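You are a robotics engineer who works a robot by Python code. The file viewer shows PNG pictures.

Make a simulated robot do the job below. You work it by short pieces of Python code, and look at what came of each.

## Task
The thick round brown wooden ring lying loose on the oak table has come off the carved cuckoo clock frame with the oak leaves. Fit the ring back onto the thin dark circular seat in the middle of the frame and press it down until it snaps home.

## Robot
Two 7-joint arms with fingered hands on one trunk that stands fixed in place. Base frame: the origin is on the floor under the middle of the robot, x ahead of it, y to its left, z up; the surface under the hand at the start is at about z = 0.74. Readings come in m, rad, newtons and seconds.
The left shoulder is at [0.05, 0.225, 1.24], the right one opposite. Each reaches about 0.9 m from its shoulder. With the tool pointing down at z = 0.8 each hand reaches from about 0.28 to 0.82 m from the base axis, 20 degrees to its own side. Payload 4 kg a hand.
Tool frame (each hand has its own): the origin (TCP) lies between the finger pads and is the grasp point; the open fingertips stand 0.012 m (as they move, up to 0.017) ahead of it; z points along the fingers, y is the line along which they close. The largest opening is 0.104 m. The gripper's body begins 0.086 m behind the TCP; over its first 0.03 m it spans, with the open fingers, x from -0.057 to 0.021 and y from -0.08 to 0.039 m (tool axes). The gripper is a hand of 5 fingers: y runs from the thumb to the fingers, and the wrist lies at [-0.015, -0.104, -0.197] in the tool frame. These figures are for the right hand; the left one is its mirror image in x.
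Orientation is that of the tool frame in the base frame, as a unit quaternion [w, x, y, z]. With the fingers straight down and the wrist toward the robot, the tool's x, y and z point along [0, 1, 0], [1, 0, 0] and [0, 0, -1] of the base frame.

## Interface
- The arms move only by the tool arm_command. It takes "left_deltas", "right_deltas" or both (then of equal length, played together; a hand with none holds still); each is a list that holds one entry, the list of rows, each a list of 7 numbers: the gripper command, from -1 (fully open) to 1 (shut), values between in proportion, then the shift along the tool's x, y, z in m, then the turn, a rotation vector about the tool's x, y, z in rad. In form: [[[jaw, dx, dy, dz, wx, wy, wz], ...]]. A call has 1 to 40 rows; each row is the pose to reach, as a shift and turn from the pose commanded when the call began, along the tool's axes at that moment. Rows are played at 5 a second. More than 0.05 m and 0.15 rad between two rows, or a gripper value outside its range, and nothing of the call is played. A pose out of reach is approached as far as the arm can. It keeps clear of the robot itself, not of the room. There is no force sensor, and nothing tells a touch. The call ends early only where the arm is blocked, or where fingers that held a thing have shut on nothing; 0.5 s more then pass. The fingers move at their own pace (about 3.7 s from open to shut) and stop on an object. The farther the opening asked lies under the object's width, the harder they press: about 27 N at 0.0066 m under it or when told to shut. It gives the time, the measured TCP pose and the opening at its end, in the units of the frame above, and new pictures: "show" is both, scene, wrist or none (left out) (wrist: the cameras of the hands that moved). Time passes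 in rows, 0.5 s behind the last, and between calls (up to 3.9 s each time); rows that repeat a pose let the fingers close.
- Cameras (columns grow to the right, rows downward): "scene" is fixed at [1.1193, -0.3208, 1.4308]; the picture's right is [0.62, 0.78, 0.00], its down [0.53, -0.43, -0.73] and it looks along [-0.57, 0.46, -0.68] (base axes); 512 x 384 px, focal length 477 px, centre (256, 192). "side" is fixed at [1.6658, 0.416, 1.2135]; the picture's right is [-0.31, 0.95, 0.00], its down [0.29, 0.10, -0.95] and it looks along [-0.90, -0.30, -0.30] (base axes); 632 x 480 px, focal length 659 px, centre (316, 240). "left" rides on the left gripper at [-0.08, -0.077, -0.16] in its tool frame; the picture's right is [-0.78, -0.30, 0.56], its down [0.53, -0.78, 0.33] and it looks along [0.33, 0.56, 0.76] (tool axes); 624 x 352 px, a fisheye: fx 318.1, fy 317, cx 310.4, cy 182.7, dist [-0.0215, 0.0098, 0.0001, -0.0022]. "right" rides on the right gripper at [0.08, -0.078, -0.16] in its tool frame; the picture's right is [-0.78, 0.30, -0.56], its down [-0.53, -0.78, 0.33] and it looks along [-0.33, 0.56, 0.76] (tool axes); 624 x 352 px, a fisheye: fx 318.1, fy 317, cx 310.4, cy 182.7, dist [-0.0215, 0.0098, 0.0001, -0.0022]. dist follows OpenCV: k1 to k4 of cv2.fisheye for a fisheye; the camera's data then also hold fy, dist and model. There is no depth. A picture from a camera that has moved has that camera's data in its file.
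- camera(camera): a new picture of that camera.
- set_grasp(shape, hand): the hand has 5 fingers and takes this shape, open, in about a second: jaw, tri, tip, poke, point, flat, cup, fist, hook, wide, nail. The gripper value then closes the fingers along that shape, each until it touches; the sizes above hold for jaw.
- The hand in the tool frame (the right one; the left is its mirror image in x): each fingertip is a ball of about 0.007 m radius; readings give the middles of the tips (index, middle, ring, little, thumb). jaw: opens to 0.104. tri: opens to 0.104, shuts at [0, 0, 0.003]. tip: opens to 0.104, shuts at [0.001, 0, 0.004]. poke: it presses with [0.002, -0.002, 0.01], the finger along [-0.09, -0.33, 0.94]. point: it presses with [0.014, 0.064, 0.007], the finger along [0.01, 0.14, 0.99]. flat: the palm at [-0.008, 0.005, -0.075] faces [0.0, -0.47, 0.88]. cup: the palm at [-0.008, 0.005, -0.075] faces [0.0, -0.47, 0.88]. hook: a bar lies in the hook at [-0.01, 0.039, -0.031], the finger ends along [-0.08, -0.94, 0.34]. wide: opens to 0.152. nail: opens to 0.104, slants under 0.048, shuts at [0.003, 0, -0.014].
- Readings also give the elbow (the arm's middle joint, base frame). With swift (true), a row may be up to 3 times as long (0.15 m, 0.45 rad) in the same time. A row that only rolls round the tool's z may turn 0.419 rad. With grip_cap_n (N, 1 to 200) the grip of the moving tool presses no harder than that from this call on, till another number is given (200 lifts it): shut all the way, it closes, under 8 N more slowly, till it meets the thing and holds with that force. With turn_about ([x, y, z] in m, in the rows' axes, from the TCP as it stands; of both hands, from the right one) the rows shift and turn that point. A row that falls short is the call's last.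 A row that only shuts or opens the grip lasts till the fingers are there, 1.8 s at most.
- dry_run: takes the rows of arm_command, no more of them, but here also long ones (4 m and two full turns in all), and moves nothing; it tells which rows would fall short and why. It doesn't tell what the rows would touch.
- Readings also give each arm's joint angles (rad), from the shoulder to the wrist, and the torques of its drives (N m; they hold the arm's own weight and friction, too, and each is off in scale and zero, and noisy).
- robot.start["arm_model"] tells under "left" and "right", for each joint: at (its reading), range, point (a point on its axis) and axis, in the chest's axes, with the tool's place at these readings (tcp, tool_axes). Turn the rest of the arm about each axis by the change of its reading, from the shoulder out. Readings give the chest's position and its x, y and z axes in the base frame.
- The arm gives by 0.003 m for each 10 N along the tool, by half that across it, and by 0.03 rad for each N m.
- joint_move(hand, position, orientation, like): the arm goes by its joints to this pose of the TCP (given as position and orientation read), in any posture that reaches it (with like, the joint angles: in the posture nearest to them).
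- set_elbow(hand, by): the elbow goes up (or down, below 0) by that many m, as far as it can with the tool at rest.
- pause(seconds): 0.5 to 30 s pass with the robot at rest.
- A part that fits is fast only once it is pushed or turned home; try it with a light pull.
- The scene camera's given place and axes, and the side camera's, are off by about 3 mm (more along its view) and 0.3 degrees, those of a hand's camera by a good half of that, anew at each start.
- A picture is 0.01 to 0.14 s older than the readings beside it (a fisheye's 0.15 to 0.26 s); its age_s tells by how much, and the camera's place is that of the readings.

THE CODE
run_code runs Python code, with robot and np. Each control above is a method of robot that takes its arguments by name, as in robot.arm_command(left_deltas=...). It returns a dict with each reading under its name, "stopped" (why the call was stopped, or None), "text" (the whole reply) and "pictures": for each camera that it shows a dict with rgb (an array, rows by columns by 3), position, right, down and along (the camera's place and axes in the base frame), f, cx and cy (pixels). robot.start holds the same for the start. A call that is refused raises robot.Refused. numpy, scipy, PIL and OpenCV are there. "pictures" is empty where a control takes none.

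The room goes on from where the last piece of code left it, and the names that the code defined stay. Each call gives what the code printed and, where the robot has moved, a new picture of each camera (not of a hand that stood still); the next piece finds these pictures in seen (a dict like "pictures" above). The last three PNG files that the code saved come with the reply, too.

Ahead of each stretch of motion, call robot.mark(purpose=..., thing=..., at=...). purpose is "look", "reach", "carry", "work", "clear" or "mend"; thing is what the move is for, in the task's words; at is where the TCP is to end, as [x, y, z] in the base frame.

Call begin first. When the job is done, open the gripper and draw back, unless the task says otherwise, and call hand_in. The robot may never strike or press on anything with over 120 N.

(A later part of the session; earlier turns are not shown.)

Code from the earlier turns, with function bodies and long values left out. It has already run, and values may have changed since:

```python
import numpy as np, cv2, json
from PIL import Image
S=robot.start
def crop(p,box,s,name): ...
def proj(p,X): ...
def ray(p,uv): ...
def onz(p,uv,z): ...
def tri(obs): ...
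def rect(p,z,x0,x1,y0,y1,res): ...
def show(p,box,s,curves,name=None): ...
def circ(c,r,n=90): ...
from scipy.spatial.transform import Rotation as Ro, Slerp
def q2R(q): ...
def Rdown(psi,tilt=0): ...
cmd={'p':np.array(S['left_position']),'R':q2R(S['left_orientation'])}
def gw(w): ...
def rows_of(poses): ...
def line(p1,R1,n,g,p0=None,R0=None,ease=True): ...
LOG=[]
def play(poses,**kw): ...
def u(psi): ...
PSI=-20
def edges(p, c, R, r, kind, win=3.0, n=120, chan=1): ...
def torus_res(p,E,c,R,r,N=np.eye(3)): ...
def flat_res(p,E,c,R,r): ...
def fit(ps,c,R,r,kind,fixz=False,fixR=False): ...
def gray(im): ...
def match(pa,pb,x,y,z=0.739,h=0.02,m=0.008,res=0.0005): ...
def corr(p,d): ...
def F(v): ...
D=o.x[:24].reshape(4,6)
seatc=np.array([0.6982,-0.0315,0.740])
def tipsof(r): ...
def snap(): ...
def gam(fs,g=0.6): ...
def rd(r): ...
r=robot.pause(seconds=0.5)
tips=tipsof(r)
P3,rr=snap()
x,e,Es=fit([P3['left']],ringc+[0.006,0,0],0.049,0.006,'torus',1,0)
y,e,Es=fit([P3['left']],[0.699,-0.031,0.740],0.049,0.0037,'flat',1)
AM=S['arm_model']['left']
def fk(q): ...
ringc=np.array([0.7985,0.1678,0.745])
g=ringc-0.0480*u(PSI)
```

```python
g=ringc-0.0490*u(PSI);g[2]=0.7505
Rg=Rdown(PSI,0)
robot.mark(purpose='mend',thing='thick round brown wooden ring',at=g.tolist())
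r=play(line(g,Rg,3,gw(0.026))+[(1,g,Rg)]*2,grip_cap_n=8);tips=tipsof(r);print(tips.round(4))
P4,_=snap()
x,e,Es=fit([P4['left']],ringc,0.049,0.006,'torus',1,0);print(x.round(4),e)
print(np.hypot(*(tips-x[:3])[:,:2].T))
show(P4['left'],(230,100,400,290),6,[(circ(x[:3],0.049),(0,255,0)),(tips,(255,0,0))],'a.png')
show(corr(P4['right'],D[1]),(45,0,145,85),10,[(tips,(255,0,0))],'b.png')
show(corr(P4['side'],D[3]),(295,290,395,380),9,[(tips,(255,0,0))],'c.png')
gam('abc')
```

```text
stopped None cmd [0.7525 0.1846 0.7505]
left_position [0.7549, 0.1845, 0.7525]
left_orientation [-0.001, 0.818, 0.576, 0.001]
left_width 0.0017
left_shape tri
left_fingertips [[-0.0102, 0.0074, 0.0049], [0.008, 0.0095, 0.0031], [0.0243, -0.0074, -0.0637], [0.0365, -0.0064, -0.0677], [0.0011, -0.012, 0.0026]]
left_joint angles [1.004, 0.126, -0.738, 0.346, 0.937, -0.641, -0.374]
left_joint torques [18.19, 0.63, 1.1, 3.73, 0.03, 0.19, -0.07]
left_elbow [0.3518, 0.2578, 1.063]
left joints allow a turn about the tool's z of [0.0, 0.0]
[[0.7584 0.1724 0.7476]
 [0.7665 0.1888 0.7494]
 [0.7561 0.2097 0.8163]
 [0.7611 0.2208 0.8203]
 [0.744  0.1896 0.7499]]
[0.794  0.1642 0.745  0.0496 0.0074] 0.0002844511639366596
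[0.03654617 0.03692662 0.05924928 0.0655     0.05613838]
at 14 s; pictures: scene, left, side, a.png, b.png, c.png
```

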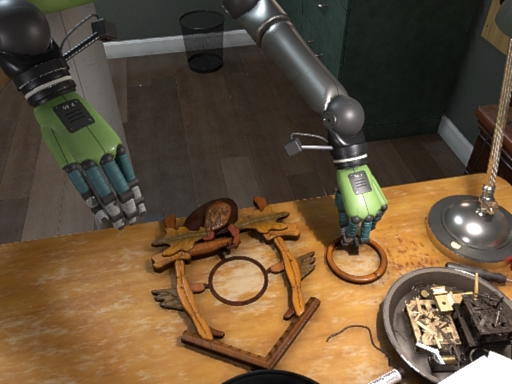

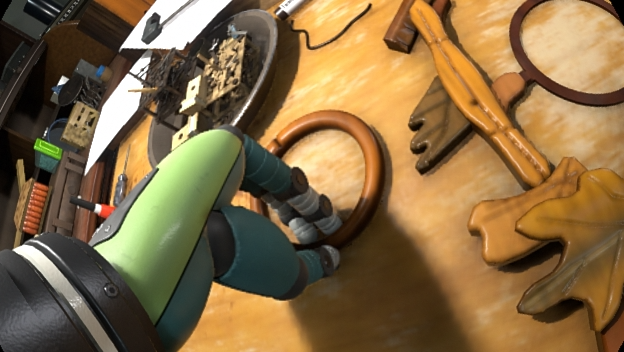

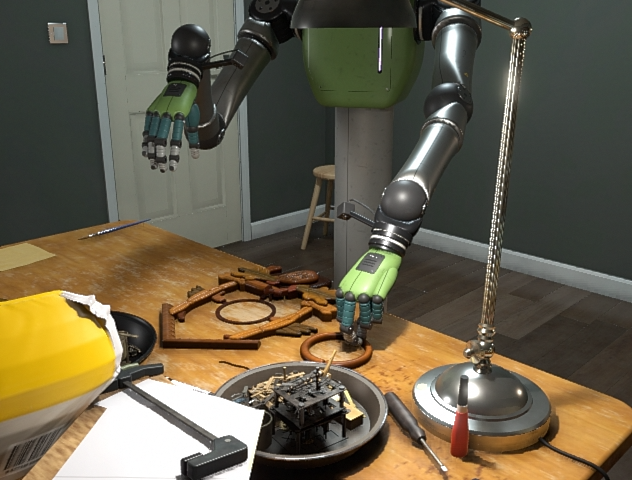

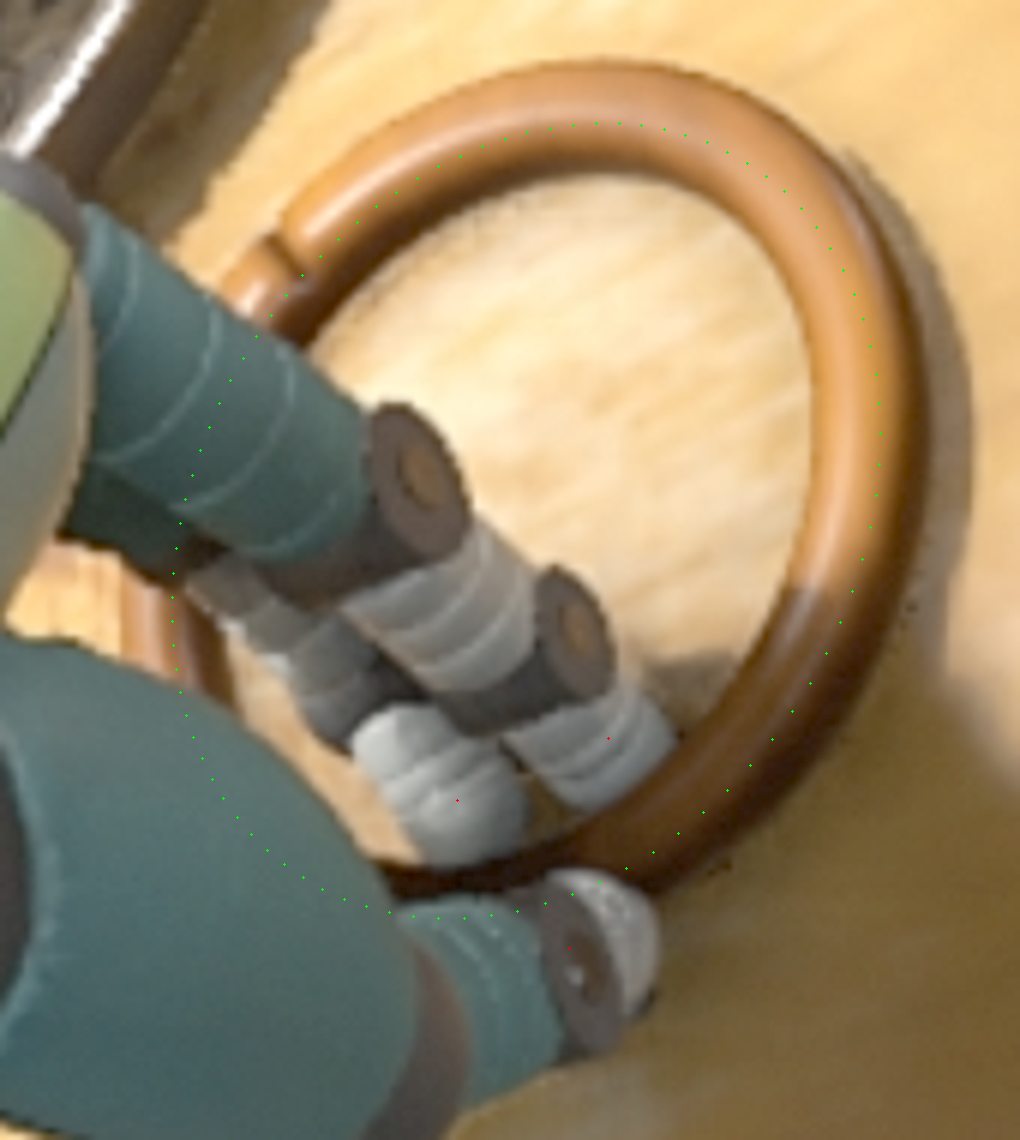

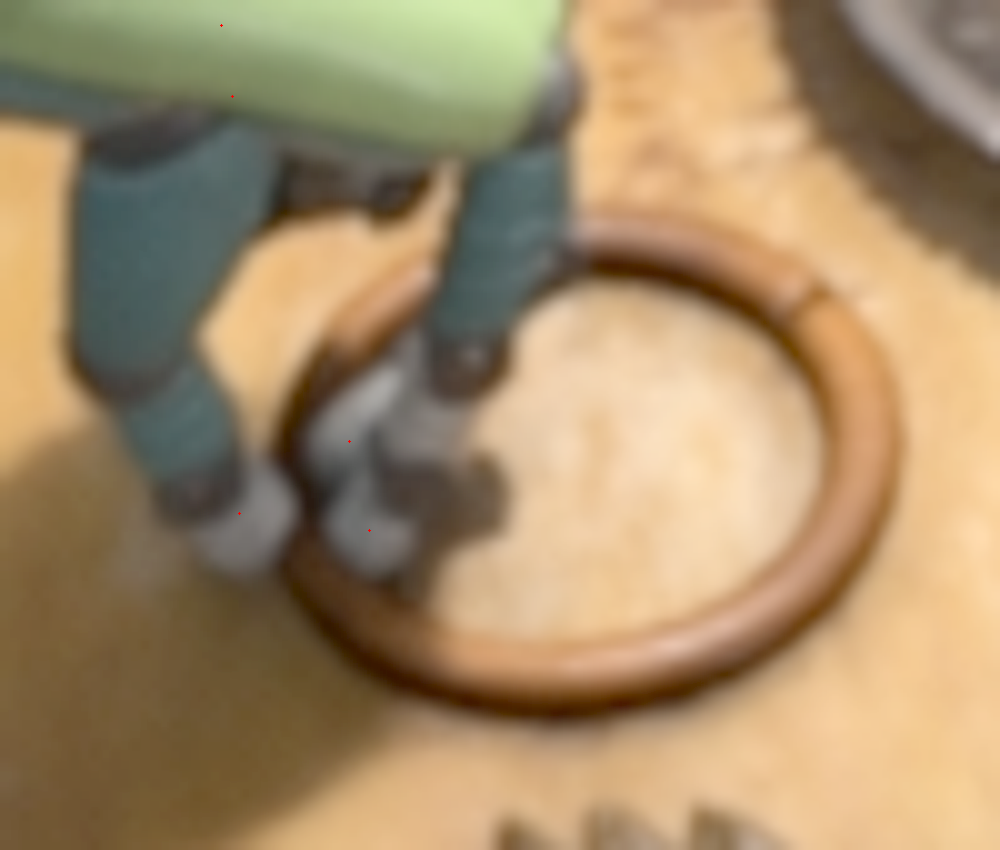

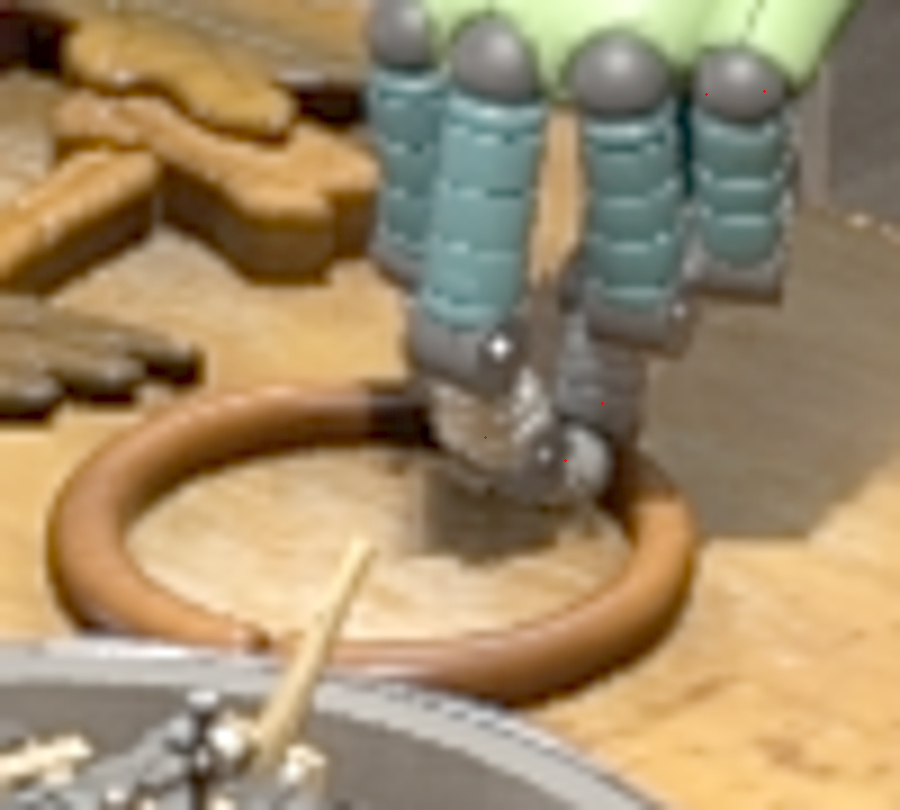

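```python
PP=-52
pl=seatc-0.046*u(PP);pl[2]=0.755
robot.mark(purpose='carry',thing='thick round brown wooden ring',at=pl.tolist())
p=cmd['p']
r=play([(1,p+d,Rg) for d in ([0,0,0.004],[0,0,0.010],[-0.001,0,0.018],[-0.002,-0.001,0.027],[-0.004,-0.003,0.036],[-0.006,-0.006,0.043],[-0.008,-0.009,0.047])]);tips=tipsof(r);print(tips.round(4))
P5,_=snap()
show(P5['left'],(230,100,400,290),6,[(tips,(255,0,0))],'a.png')
show(corr(P5['scene'],D[2]),(305,180,400,290),9,[(tips,(255,0,0))],'b.png')
show(corr(P5['side'],D[3]),(285,270,395,380),9,[(tips,(255,0,0))],'c.png')
gam('abc')
```

```text
stopped None cmd [0.7445 0.1756 0.7975]
left_position [0.7464, 0.1761, 0.798]
left_orientation [-0.002, 0.818, 0.575, 0.0]
left_width 0.0
left_shape tri
left_fingertips [[-0.009, 0.0028, 0.0047], [0.0082, 0.0064, 0.0025], [0.0246, -0.0061, -0.0616], [0.0365, -0.0064, -0.0677], [0.0004, -0.0063, 0.0026]]
left_joint angles [0.953, 0.262, -0.827, 0.719, 0.838, -0.798, -0.089]
left_joint torques [21.2, 0.9, 3.8, 4.99, 0.17, 0.79, -0.03]
left_elbow [0.3365, 0.2987, 1.0515]
left joints allow a turn about the tool's z of [0.349, -1.222]
[[0.746  0.1667 0.7933]
 [0.7552 0.1817 0.7955]
 [0.7491 0.2011 0.8597]
 [0.7529 0.2124 0.8658]
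 [0.7406 0.1786 0.7954]]
at 15 s; pictures: scene, left, side, a.png, b.png, c.png
```

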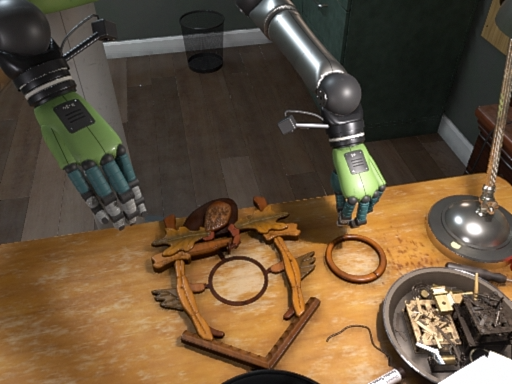

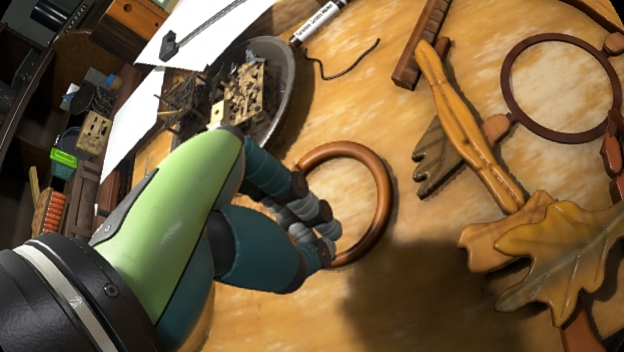

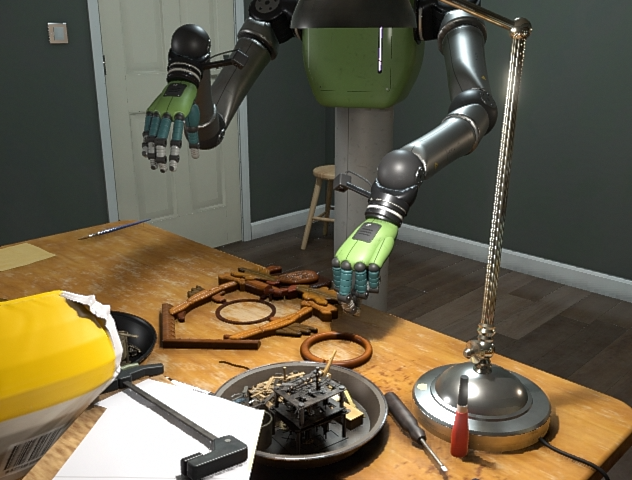

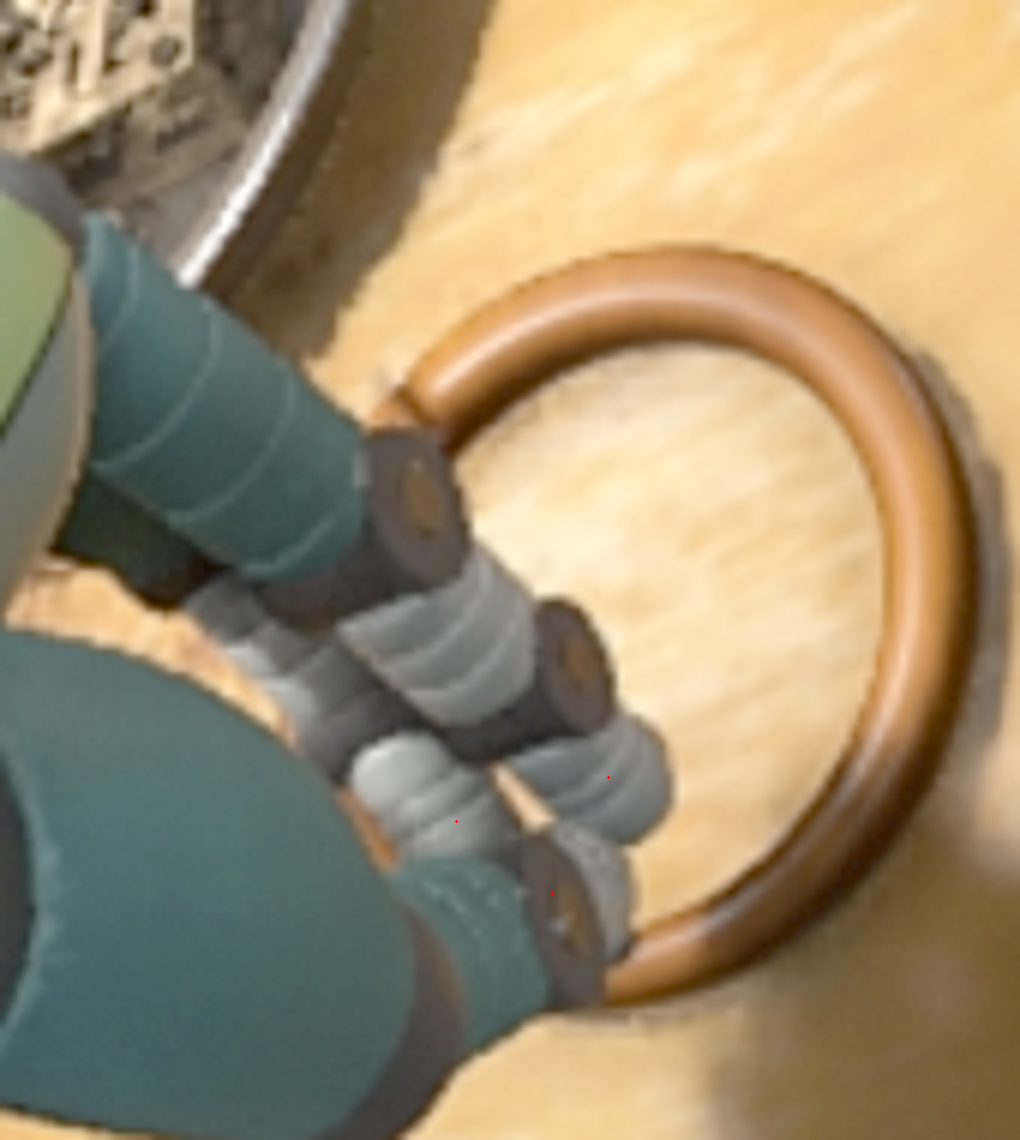

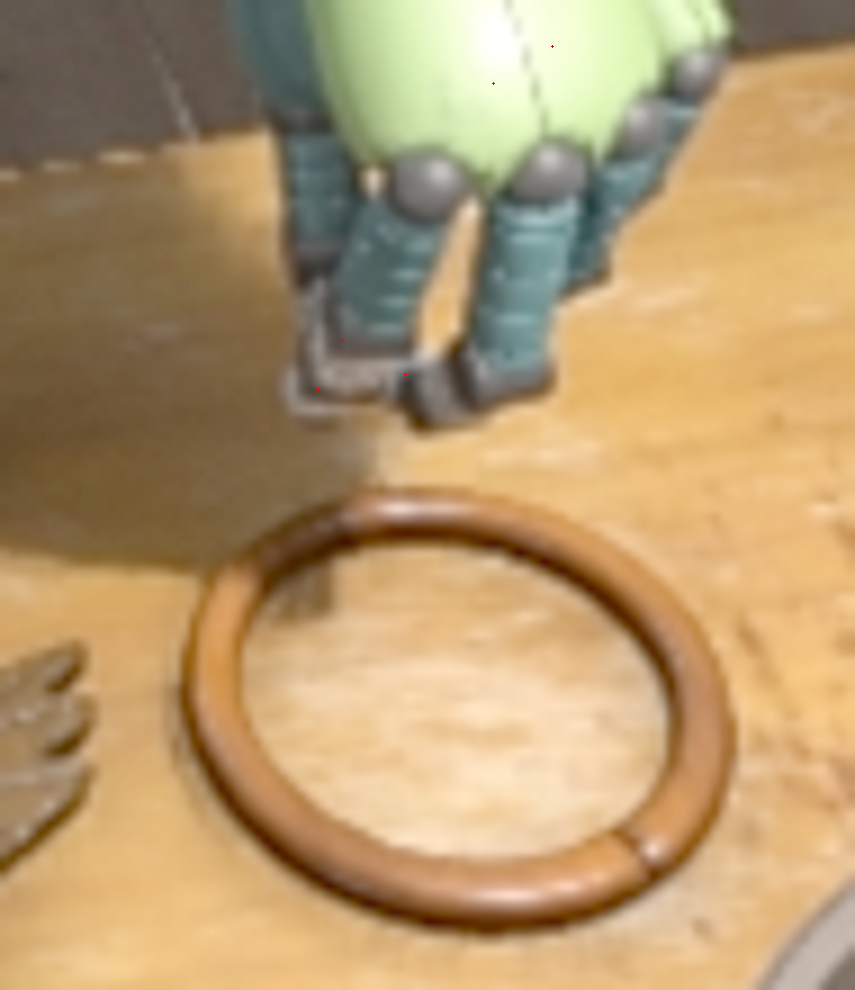

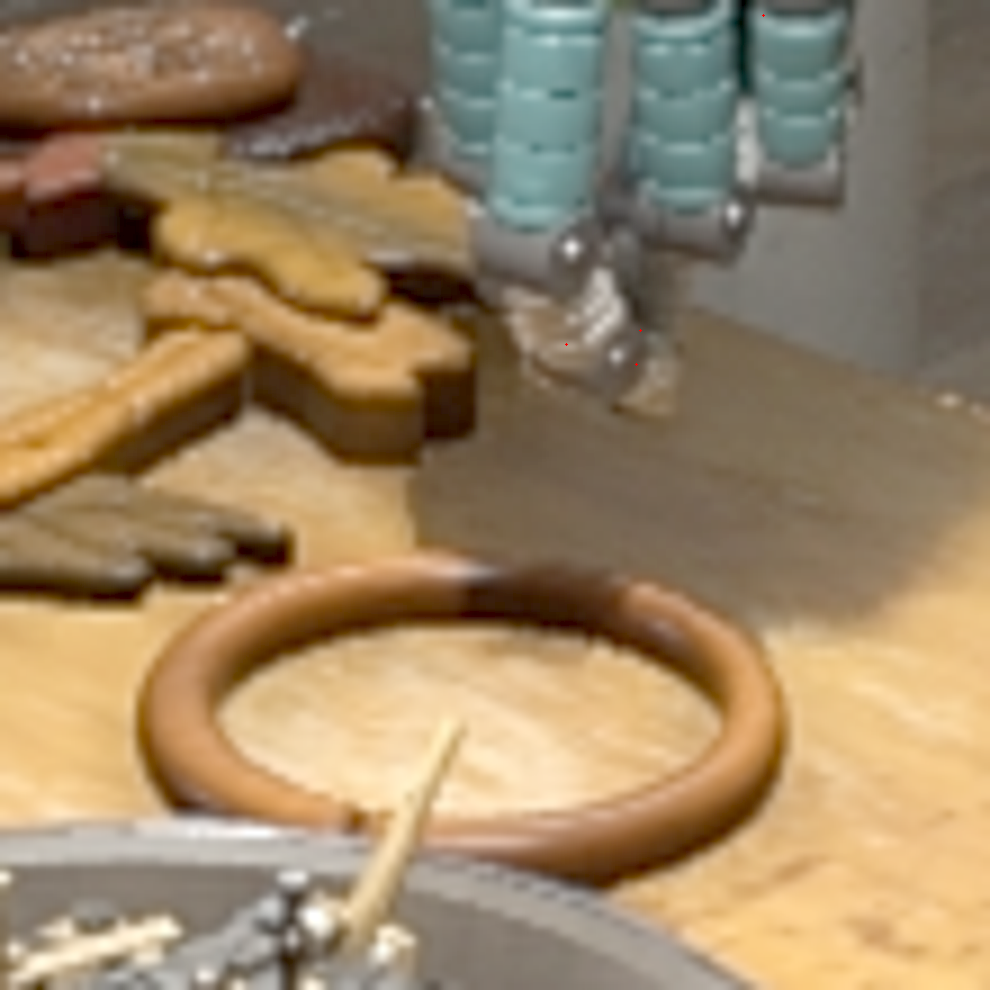

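```python
x,e,Es=fit([P5['left']],[0.794,0.164,0.7455],0.049,0.006,'torus',1,0);print(x.round(4),e)
ringc=x[:3].copy();PSI=-4
Rg=Rdown(PSI,0)
g=ringc-0.049*u(PSI)+0.003*Rg[:,0];g[2]=0.735
t=robot.dry_run(left_deltas=[rows_of([(0.5,g+[0,0,0.035],Rg),(0.5,g,Rg),(0.5,g-[0,0,0.006],Rg)])])['text'];print(t)
robot.mark(purpose='mend',thing='thick round brown wooden ring',at=g.tolist())
r=robot.set_grasp(shape='nail',hand='left');print(r['left_fingertips'])
r=play(line(g+[0,0,0.037],Rg,14,gw(0.024)));tips=tipsof(r);print(tips.round(4))
P6,_=snap()
show(P6['left'],(230,100,400,290),6,[(tips,(255,0,0))],'a.png')
show(corr(P6['right'],D[1]),(35,0,135,85),10,[(tips,(255,0,0))],'b.png')
show(corr(P6['scene'],D[2]),(305,180,400,290),9,[(tips,(255,0,0))],'c.png')
gam('abc')
```

```text
[0.7932 0.1648 0.7455 0.0493 0.0062] 0.0003152132793000418
every row is in reach
left fingertips at the last pose, as now bent (base frame): [[0.748, 0.162, 0.725], [0.752, 0.18, 0.726], [0.741, 0.197, 0.791], [0.741, 0.208, 0.797], [0.74, 0.172, 0.727]]
[[-0.0019, 0.057, 0.0029], [0.0097, -0.0045, -0.0443], [0.0248, -0.0059, -0.0576], [0.0367, -0.0079, -0.0639], [0.0001, -0.0591, 0.002]]
stopped None cmd [0.7445 0.1712 0.772 ]
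left_position [0.7453, 0.1723, 0.772]
left_orientation [0.002, 0.731, 0.682, 0.0]
left_width 0.0244
left_shape nail
left_fingertips [[-0.002, 0.0185, -0.0144], [0.0086, -0.004, -0.0465], [0.025, -0.0069, -0.0565], [0.0369, -0.0082, -0.0616], [-0.0021, -0.0195, -0.0143]]
left_joint angles [0.915, 0.213, -0.843, 0.709, 0.543, -0.777, 0.361]
left_joint torques [20.46, 0.68, 3.02, 5.33, -0.23, 0.83, 0.04]
left_elbow [0.3303, 0.284, 1.0398]
left joints allow a turn about the tool's z of [0.524, -0.873]
[[0.7636 0.1691 0.7865]
 [0.7418 0.1813 0.8185]
 [0.74   0.1979 0.8284]
 [0.7395 0.2099 0.8335]
 [0.7257 0.1716 0.7862]]
at 19 s; pictures: scene, left, side, a.png, b.png, c.png
```

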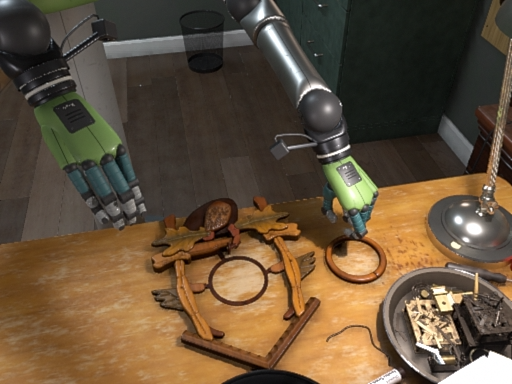

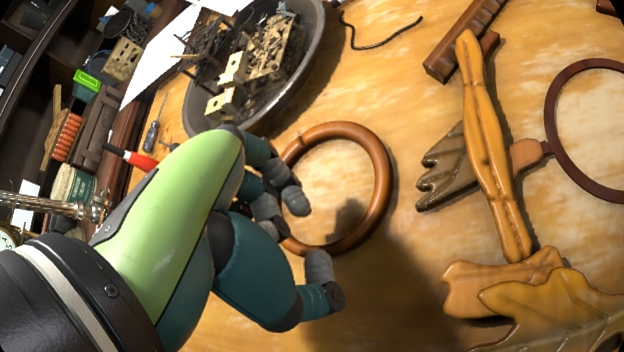

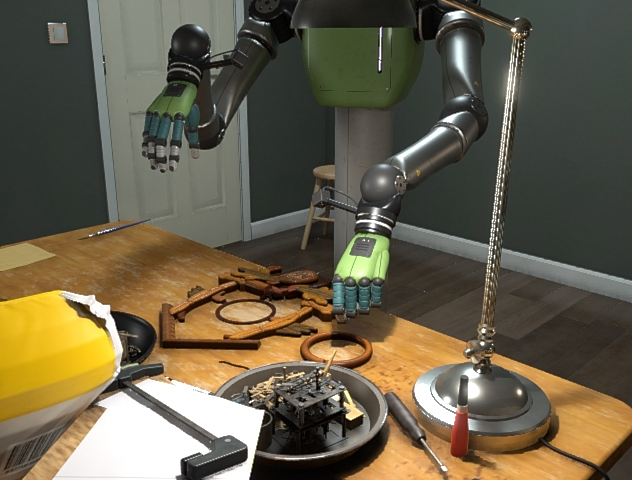

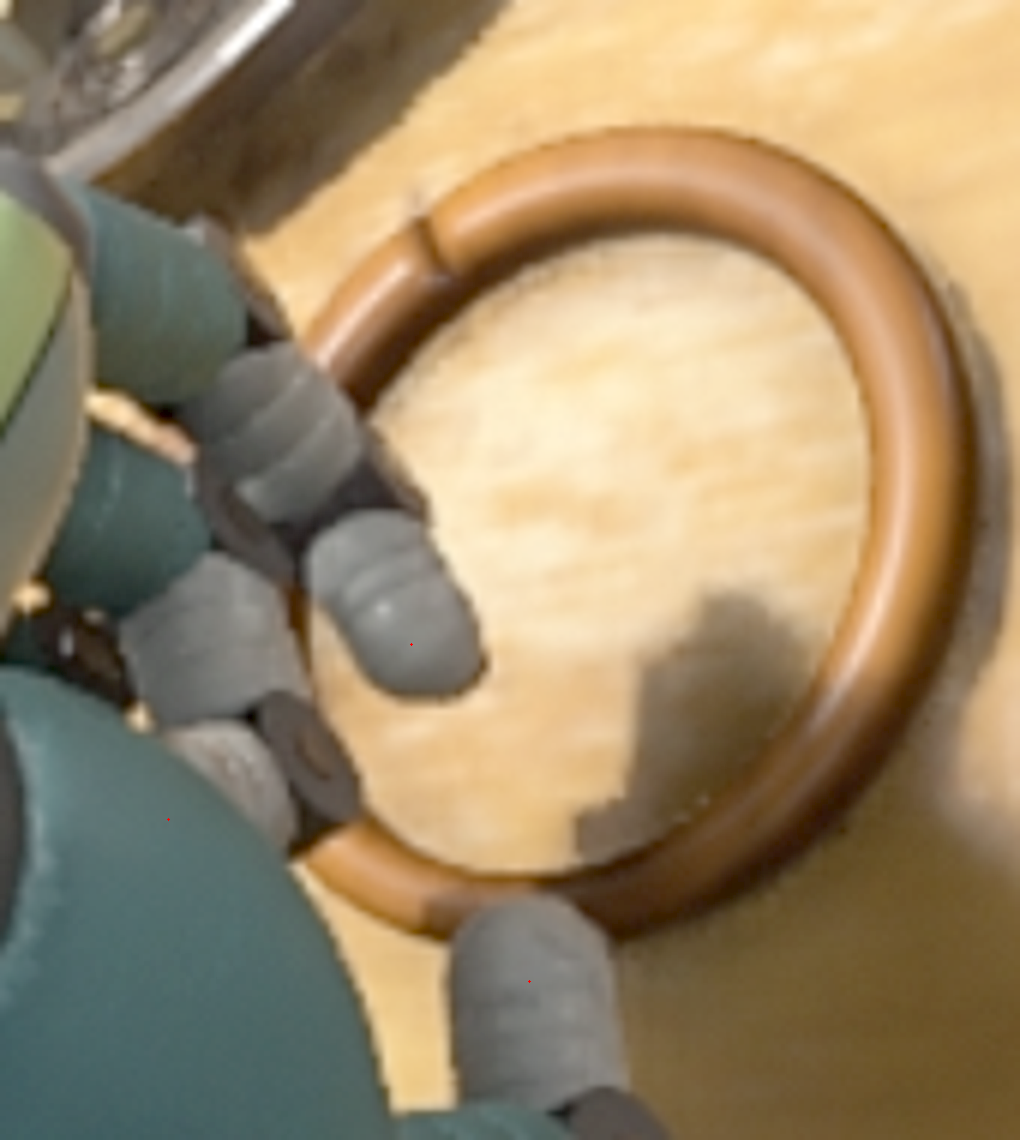

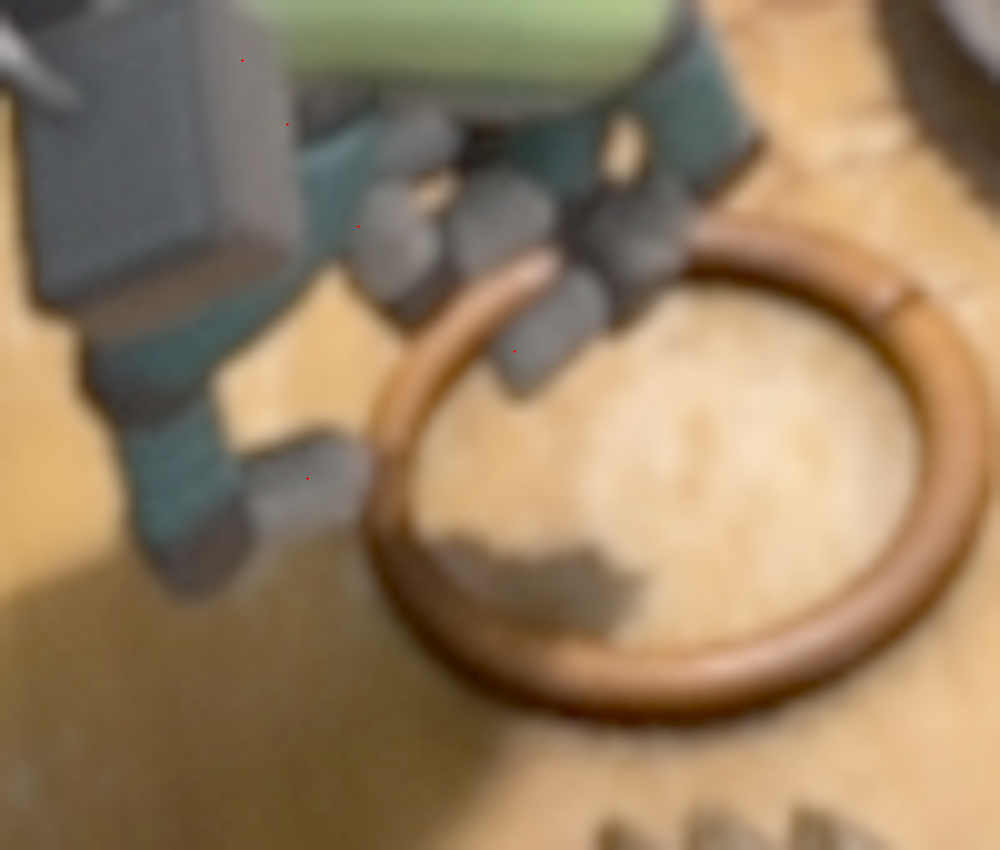

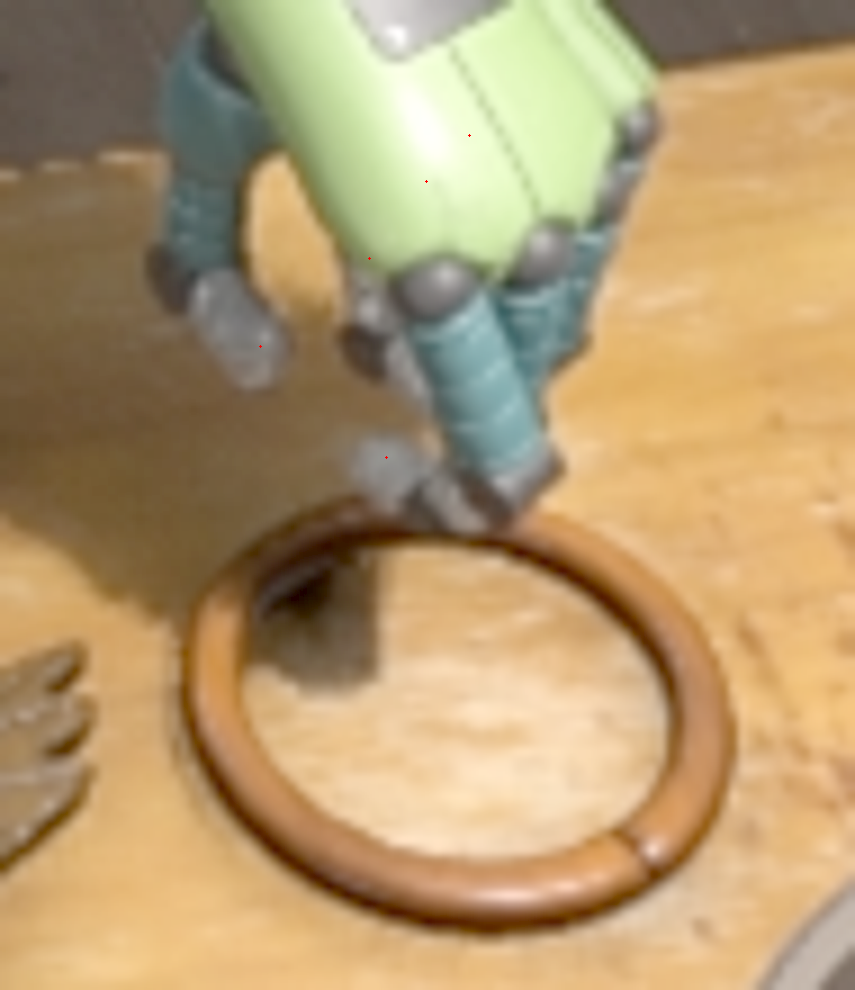

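```python
x,e,Es=fit([P6['left']],ringc,0.049,0.006,'torus',1,0);print(x.round(4),e)
g=ringc-0.0495*u(PSI)+0.002*Rg[:,0]-[0.001,0.0005,0];g[2]=0.7310
robot.mark(purpose='reach',thing='thick round brown wooden ring',at=g.tolist())
r=play(line(g,Rg,6,gw(0.024)));print(tipsof(r).round(4))
if r['left_position'][2]-g[2]>0.0009:
    r=play([(1,g,Rg)]*2,grip_cap_n=6);tips=tipsof(r);print(tips.round(4))
P7,_=snap();tips=tipsof(r)
show(P7['left'],(220,80,400,290),5,[(tips,(255,0,0))],'a.png')
show(corr(P7['right'],D[1]),(35,0,145,85),9,[(tips,(255,0,0))],'b.png')
show(corr(P7['scene'],D[2]),(305,190,400,290),9,[(tips,(255,0,0))],'c.png')
gam('abc')
```

```text
[0.7931 0.1631 0.7455 0.0484 0.0069] 0.0003922567564250629
stopped None cmd [0.743  0.1697 0.731 ]
left_position [0.745, 0.1704, 0.7339]
left_orientation [0.003, 0.732, 0.682, 0.0]
left_width 0.0246
left_shape nail
left_fingertips [[-0.002, 0.0185, -0.0144], [0.0086, -0.004, -0.0465], [0.025, -0.0069, -0.0565], [0.0369, -0.0082, -0.0616], [-0.0021, -0.0195, -0.0143]]
left_joint angles [0.922, 0.138, -0.836, 0.51, 0.562, -0.641, 0.293]
left_joint torques [19.54, -0.01, 2.03, 4.26, -0.16, 0.53, 0.0]
left_elbow [0.3364, 0.2548, 1.0386]
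left joints allow a turn about the tool's z of [0.175, -0.524]
[[0.7633 0.1672 0.7484]
 [0.7414 0.1795 0.7803]
 [0.7397 0.1961 0.7903]
 [0.7392 0.2081 0.7953]
 [0.7253 0.1697 0.7481]]
stopped None cmd [0.743  0.1697 0.731 ]
left_position [0.7449, 0.17, 0.7338]
left_orientation [0.003, 0.732, 0.682, 0.0]
left_width 0.0077
left_shape nail
left_fingertips [[-0.004, 0.0091, -0.014], [0.0093, -0.0039, -0.0545], [0.0251, -0.0066, -0.0627], [0.0357, -0.0088, -0.0669], [-0.003, -0.0122, -0.0157]]
left_joint angles [0.922, 0.136, -0.836, 0.511, 0.56, -0.641, 0.295]
left_joint torques [18.33, 0.93, 1.86, 4.6, -0.12, 0.3, -0.03]
left_elbow [0.3364, 0.2548, 1.0386]
left joints allow a turn about the tool's z of [0.175, -0.524]
[[0.7536 0.1654 0.7479]
 [0.7414 0.1798 0.7882]
 [0.7398 0.1958 0.7964]
 [0.7384 0.2065 0.8005]
 [0.7325 0.1679 0.7495]]
at 23 s; pictures: scene, left, side, a.png, b.png, c.png
```

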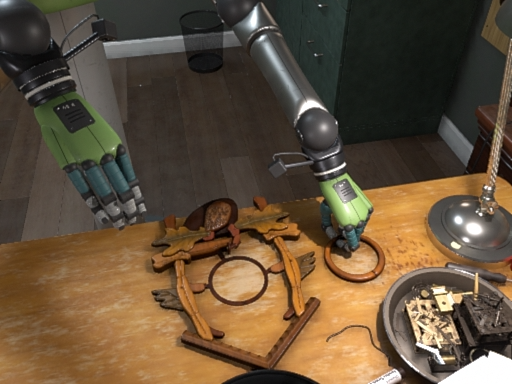

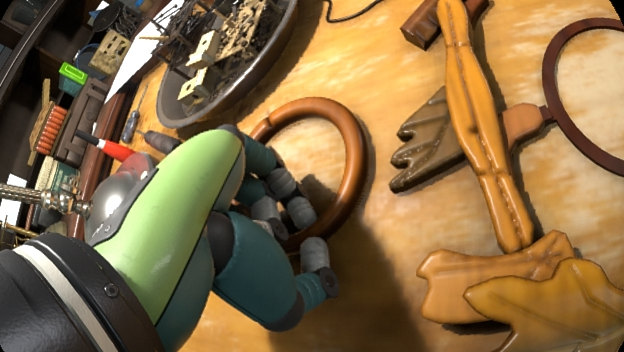

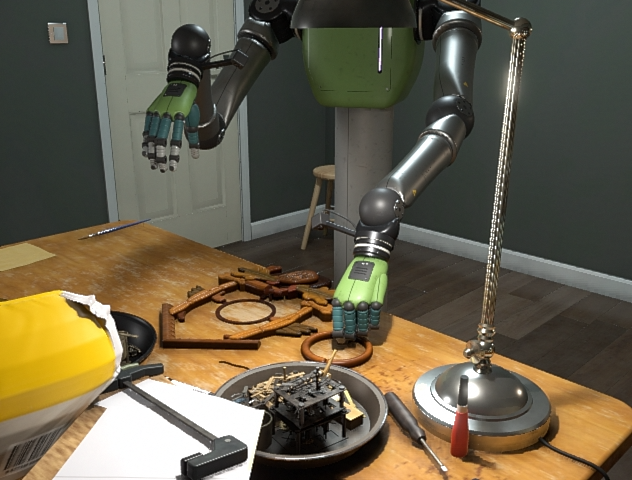

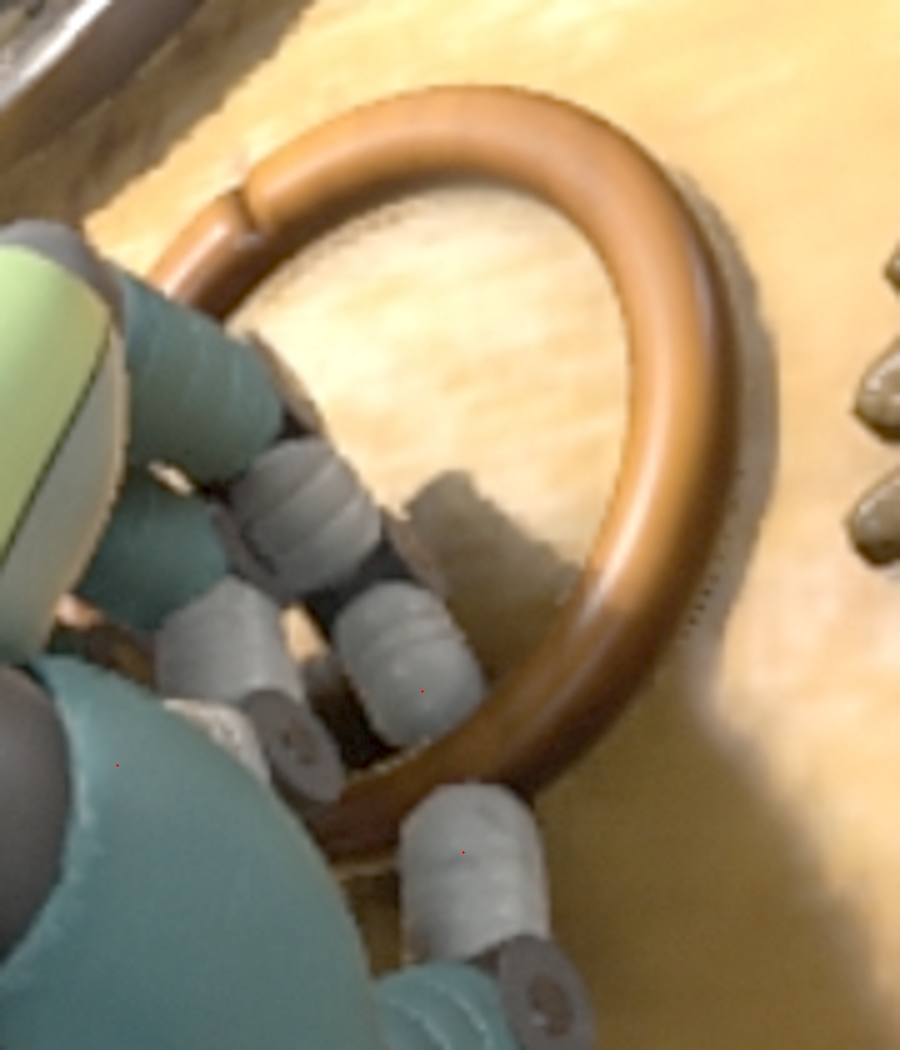

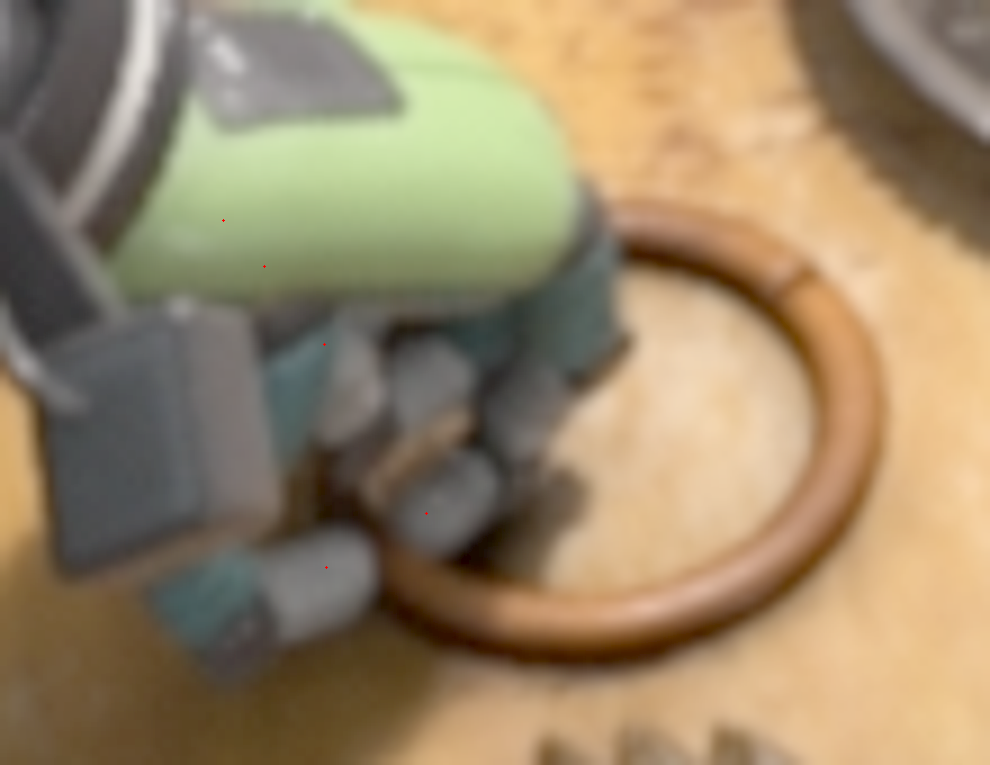

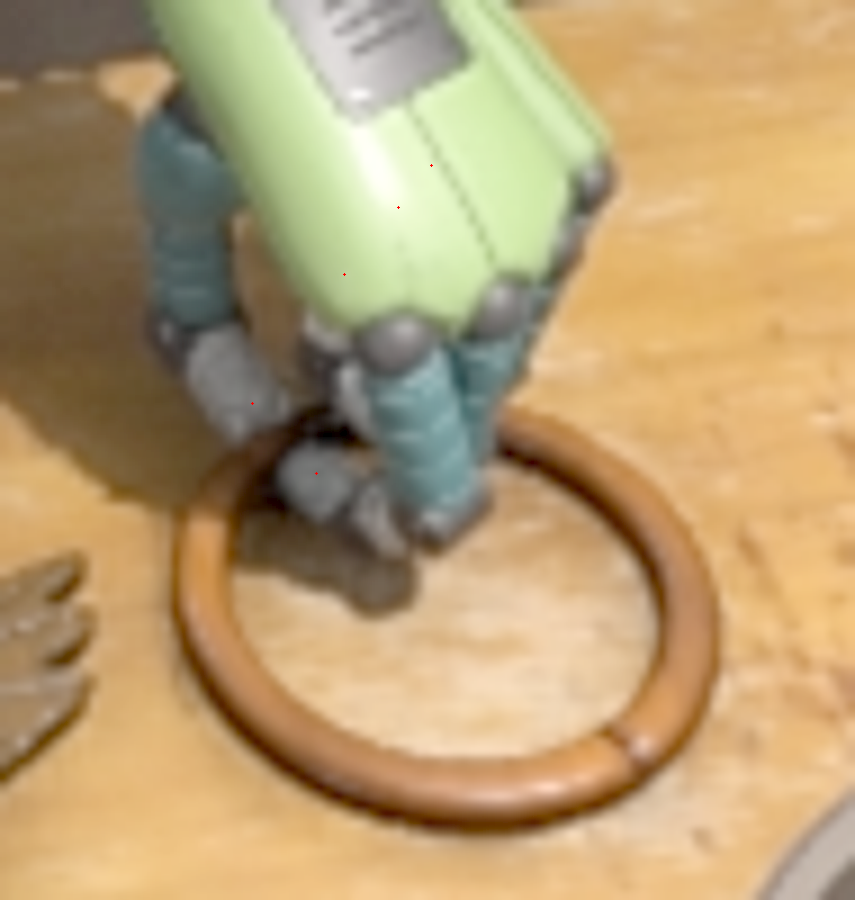

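```python
pl=seatc-0.049*u(PP);pl[2]=0.737
robot.mark(purpose='carry',thing='thick round brown wooden ring',at=pl.tolist())
p=cmd['p']
r=play([(1,p+[0.001,0,d],Rg) for d in (0.003,0.008,0.014,0.020,0.025)]);tips=tipsof(r);print(tips.round(4))
P8,_=snap()
show(P8['left'],(220,80,400,290),5,[(tips,(255,0,0))],'a.png')
show(corr(P8['scene'],D[2]),(305,180,400,290),9,[(tips,(255,0,0))],'b.png')
show(corr(P8['side'],D[3]),(285,270,395,380),9,[(tips,(255,0,0))],'c.png')
gam('abc')
```

```text
stopped None cmd [0.744  0.1697 0.756 ]
left_position [0.7453, 0.1706, 0.7555]
left_orientation [0.002, 0.732, 0.682, 0.0]
left_width 0.0067
left_shape nail
left_fingertips [[-0.004, 0.0091, -0.014], [0.0087, -0.002, -0.058], [0.0248, -0.0042, -0.0661], [0.0367, -0.0045, -0.0705], [-0.0024, -0.0104, -0.0162]]
left_joint angles [0.915, 0.182, -0.833, 0.637, 0.539, -0.728, 0.335]
left_joint torques [20.15, 1.12, 2.93, 5.37, -0.25, 0.67, 0.04]
left_elbow [0.3352, 0.275, 1.0395]
left joints allow a turn about the tool's z of [0.349, -0.698]
[[0.7541 0.166  0.7695]
 [0.7438 0.1796 0.8135]
 [0.7427 0.1958 0.8215]
 [0.7432 0.2077 0.8259]
 [0.7347 0.169  0.7717]]
at 24 s; pictures: scene, left, side, a.png, b.png, c.png
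```

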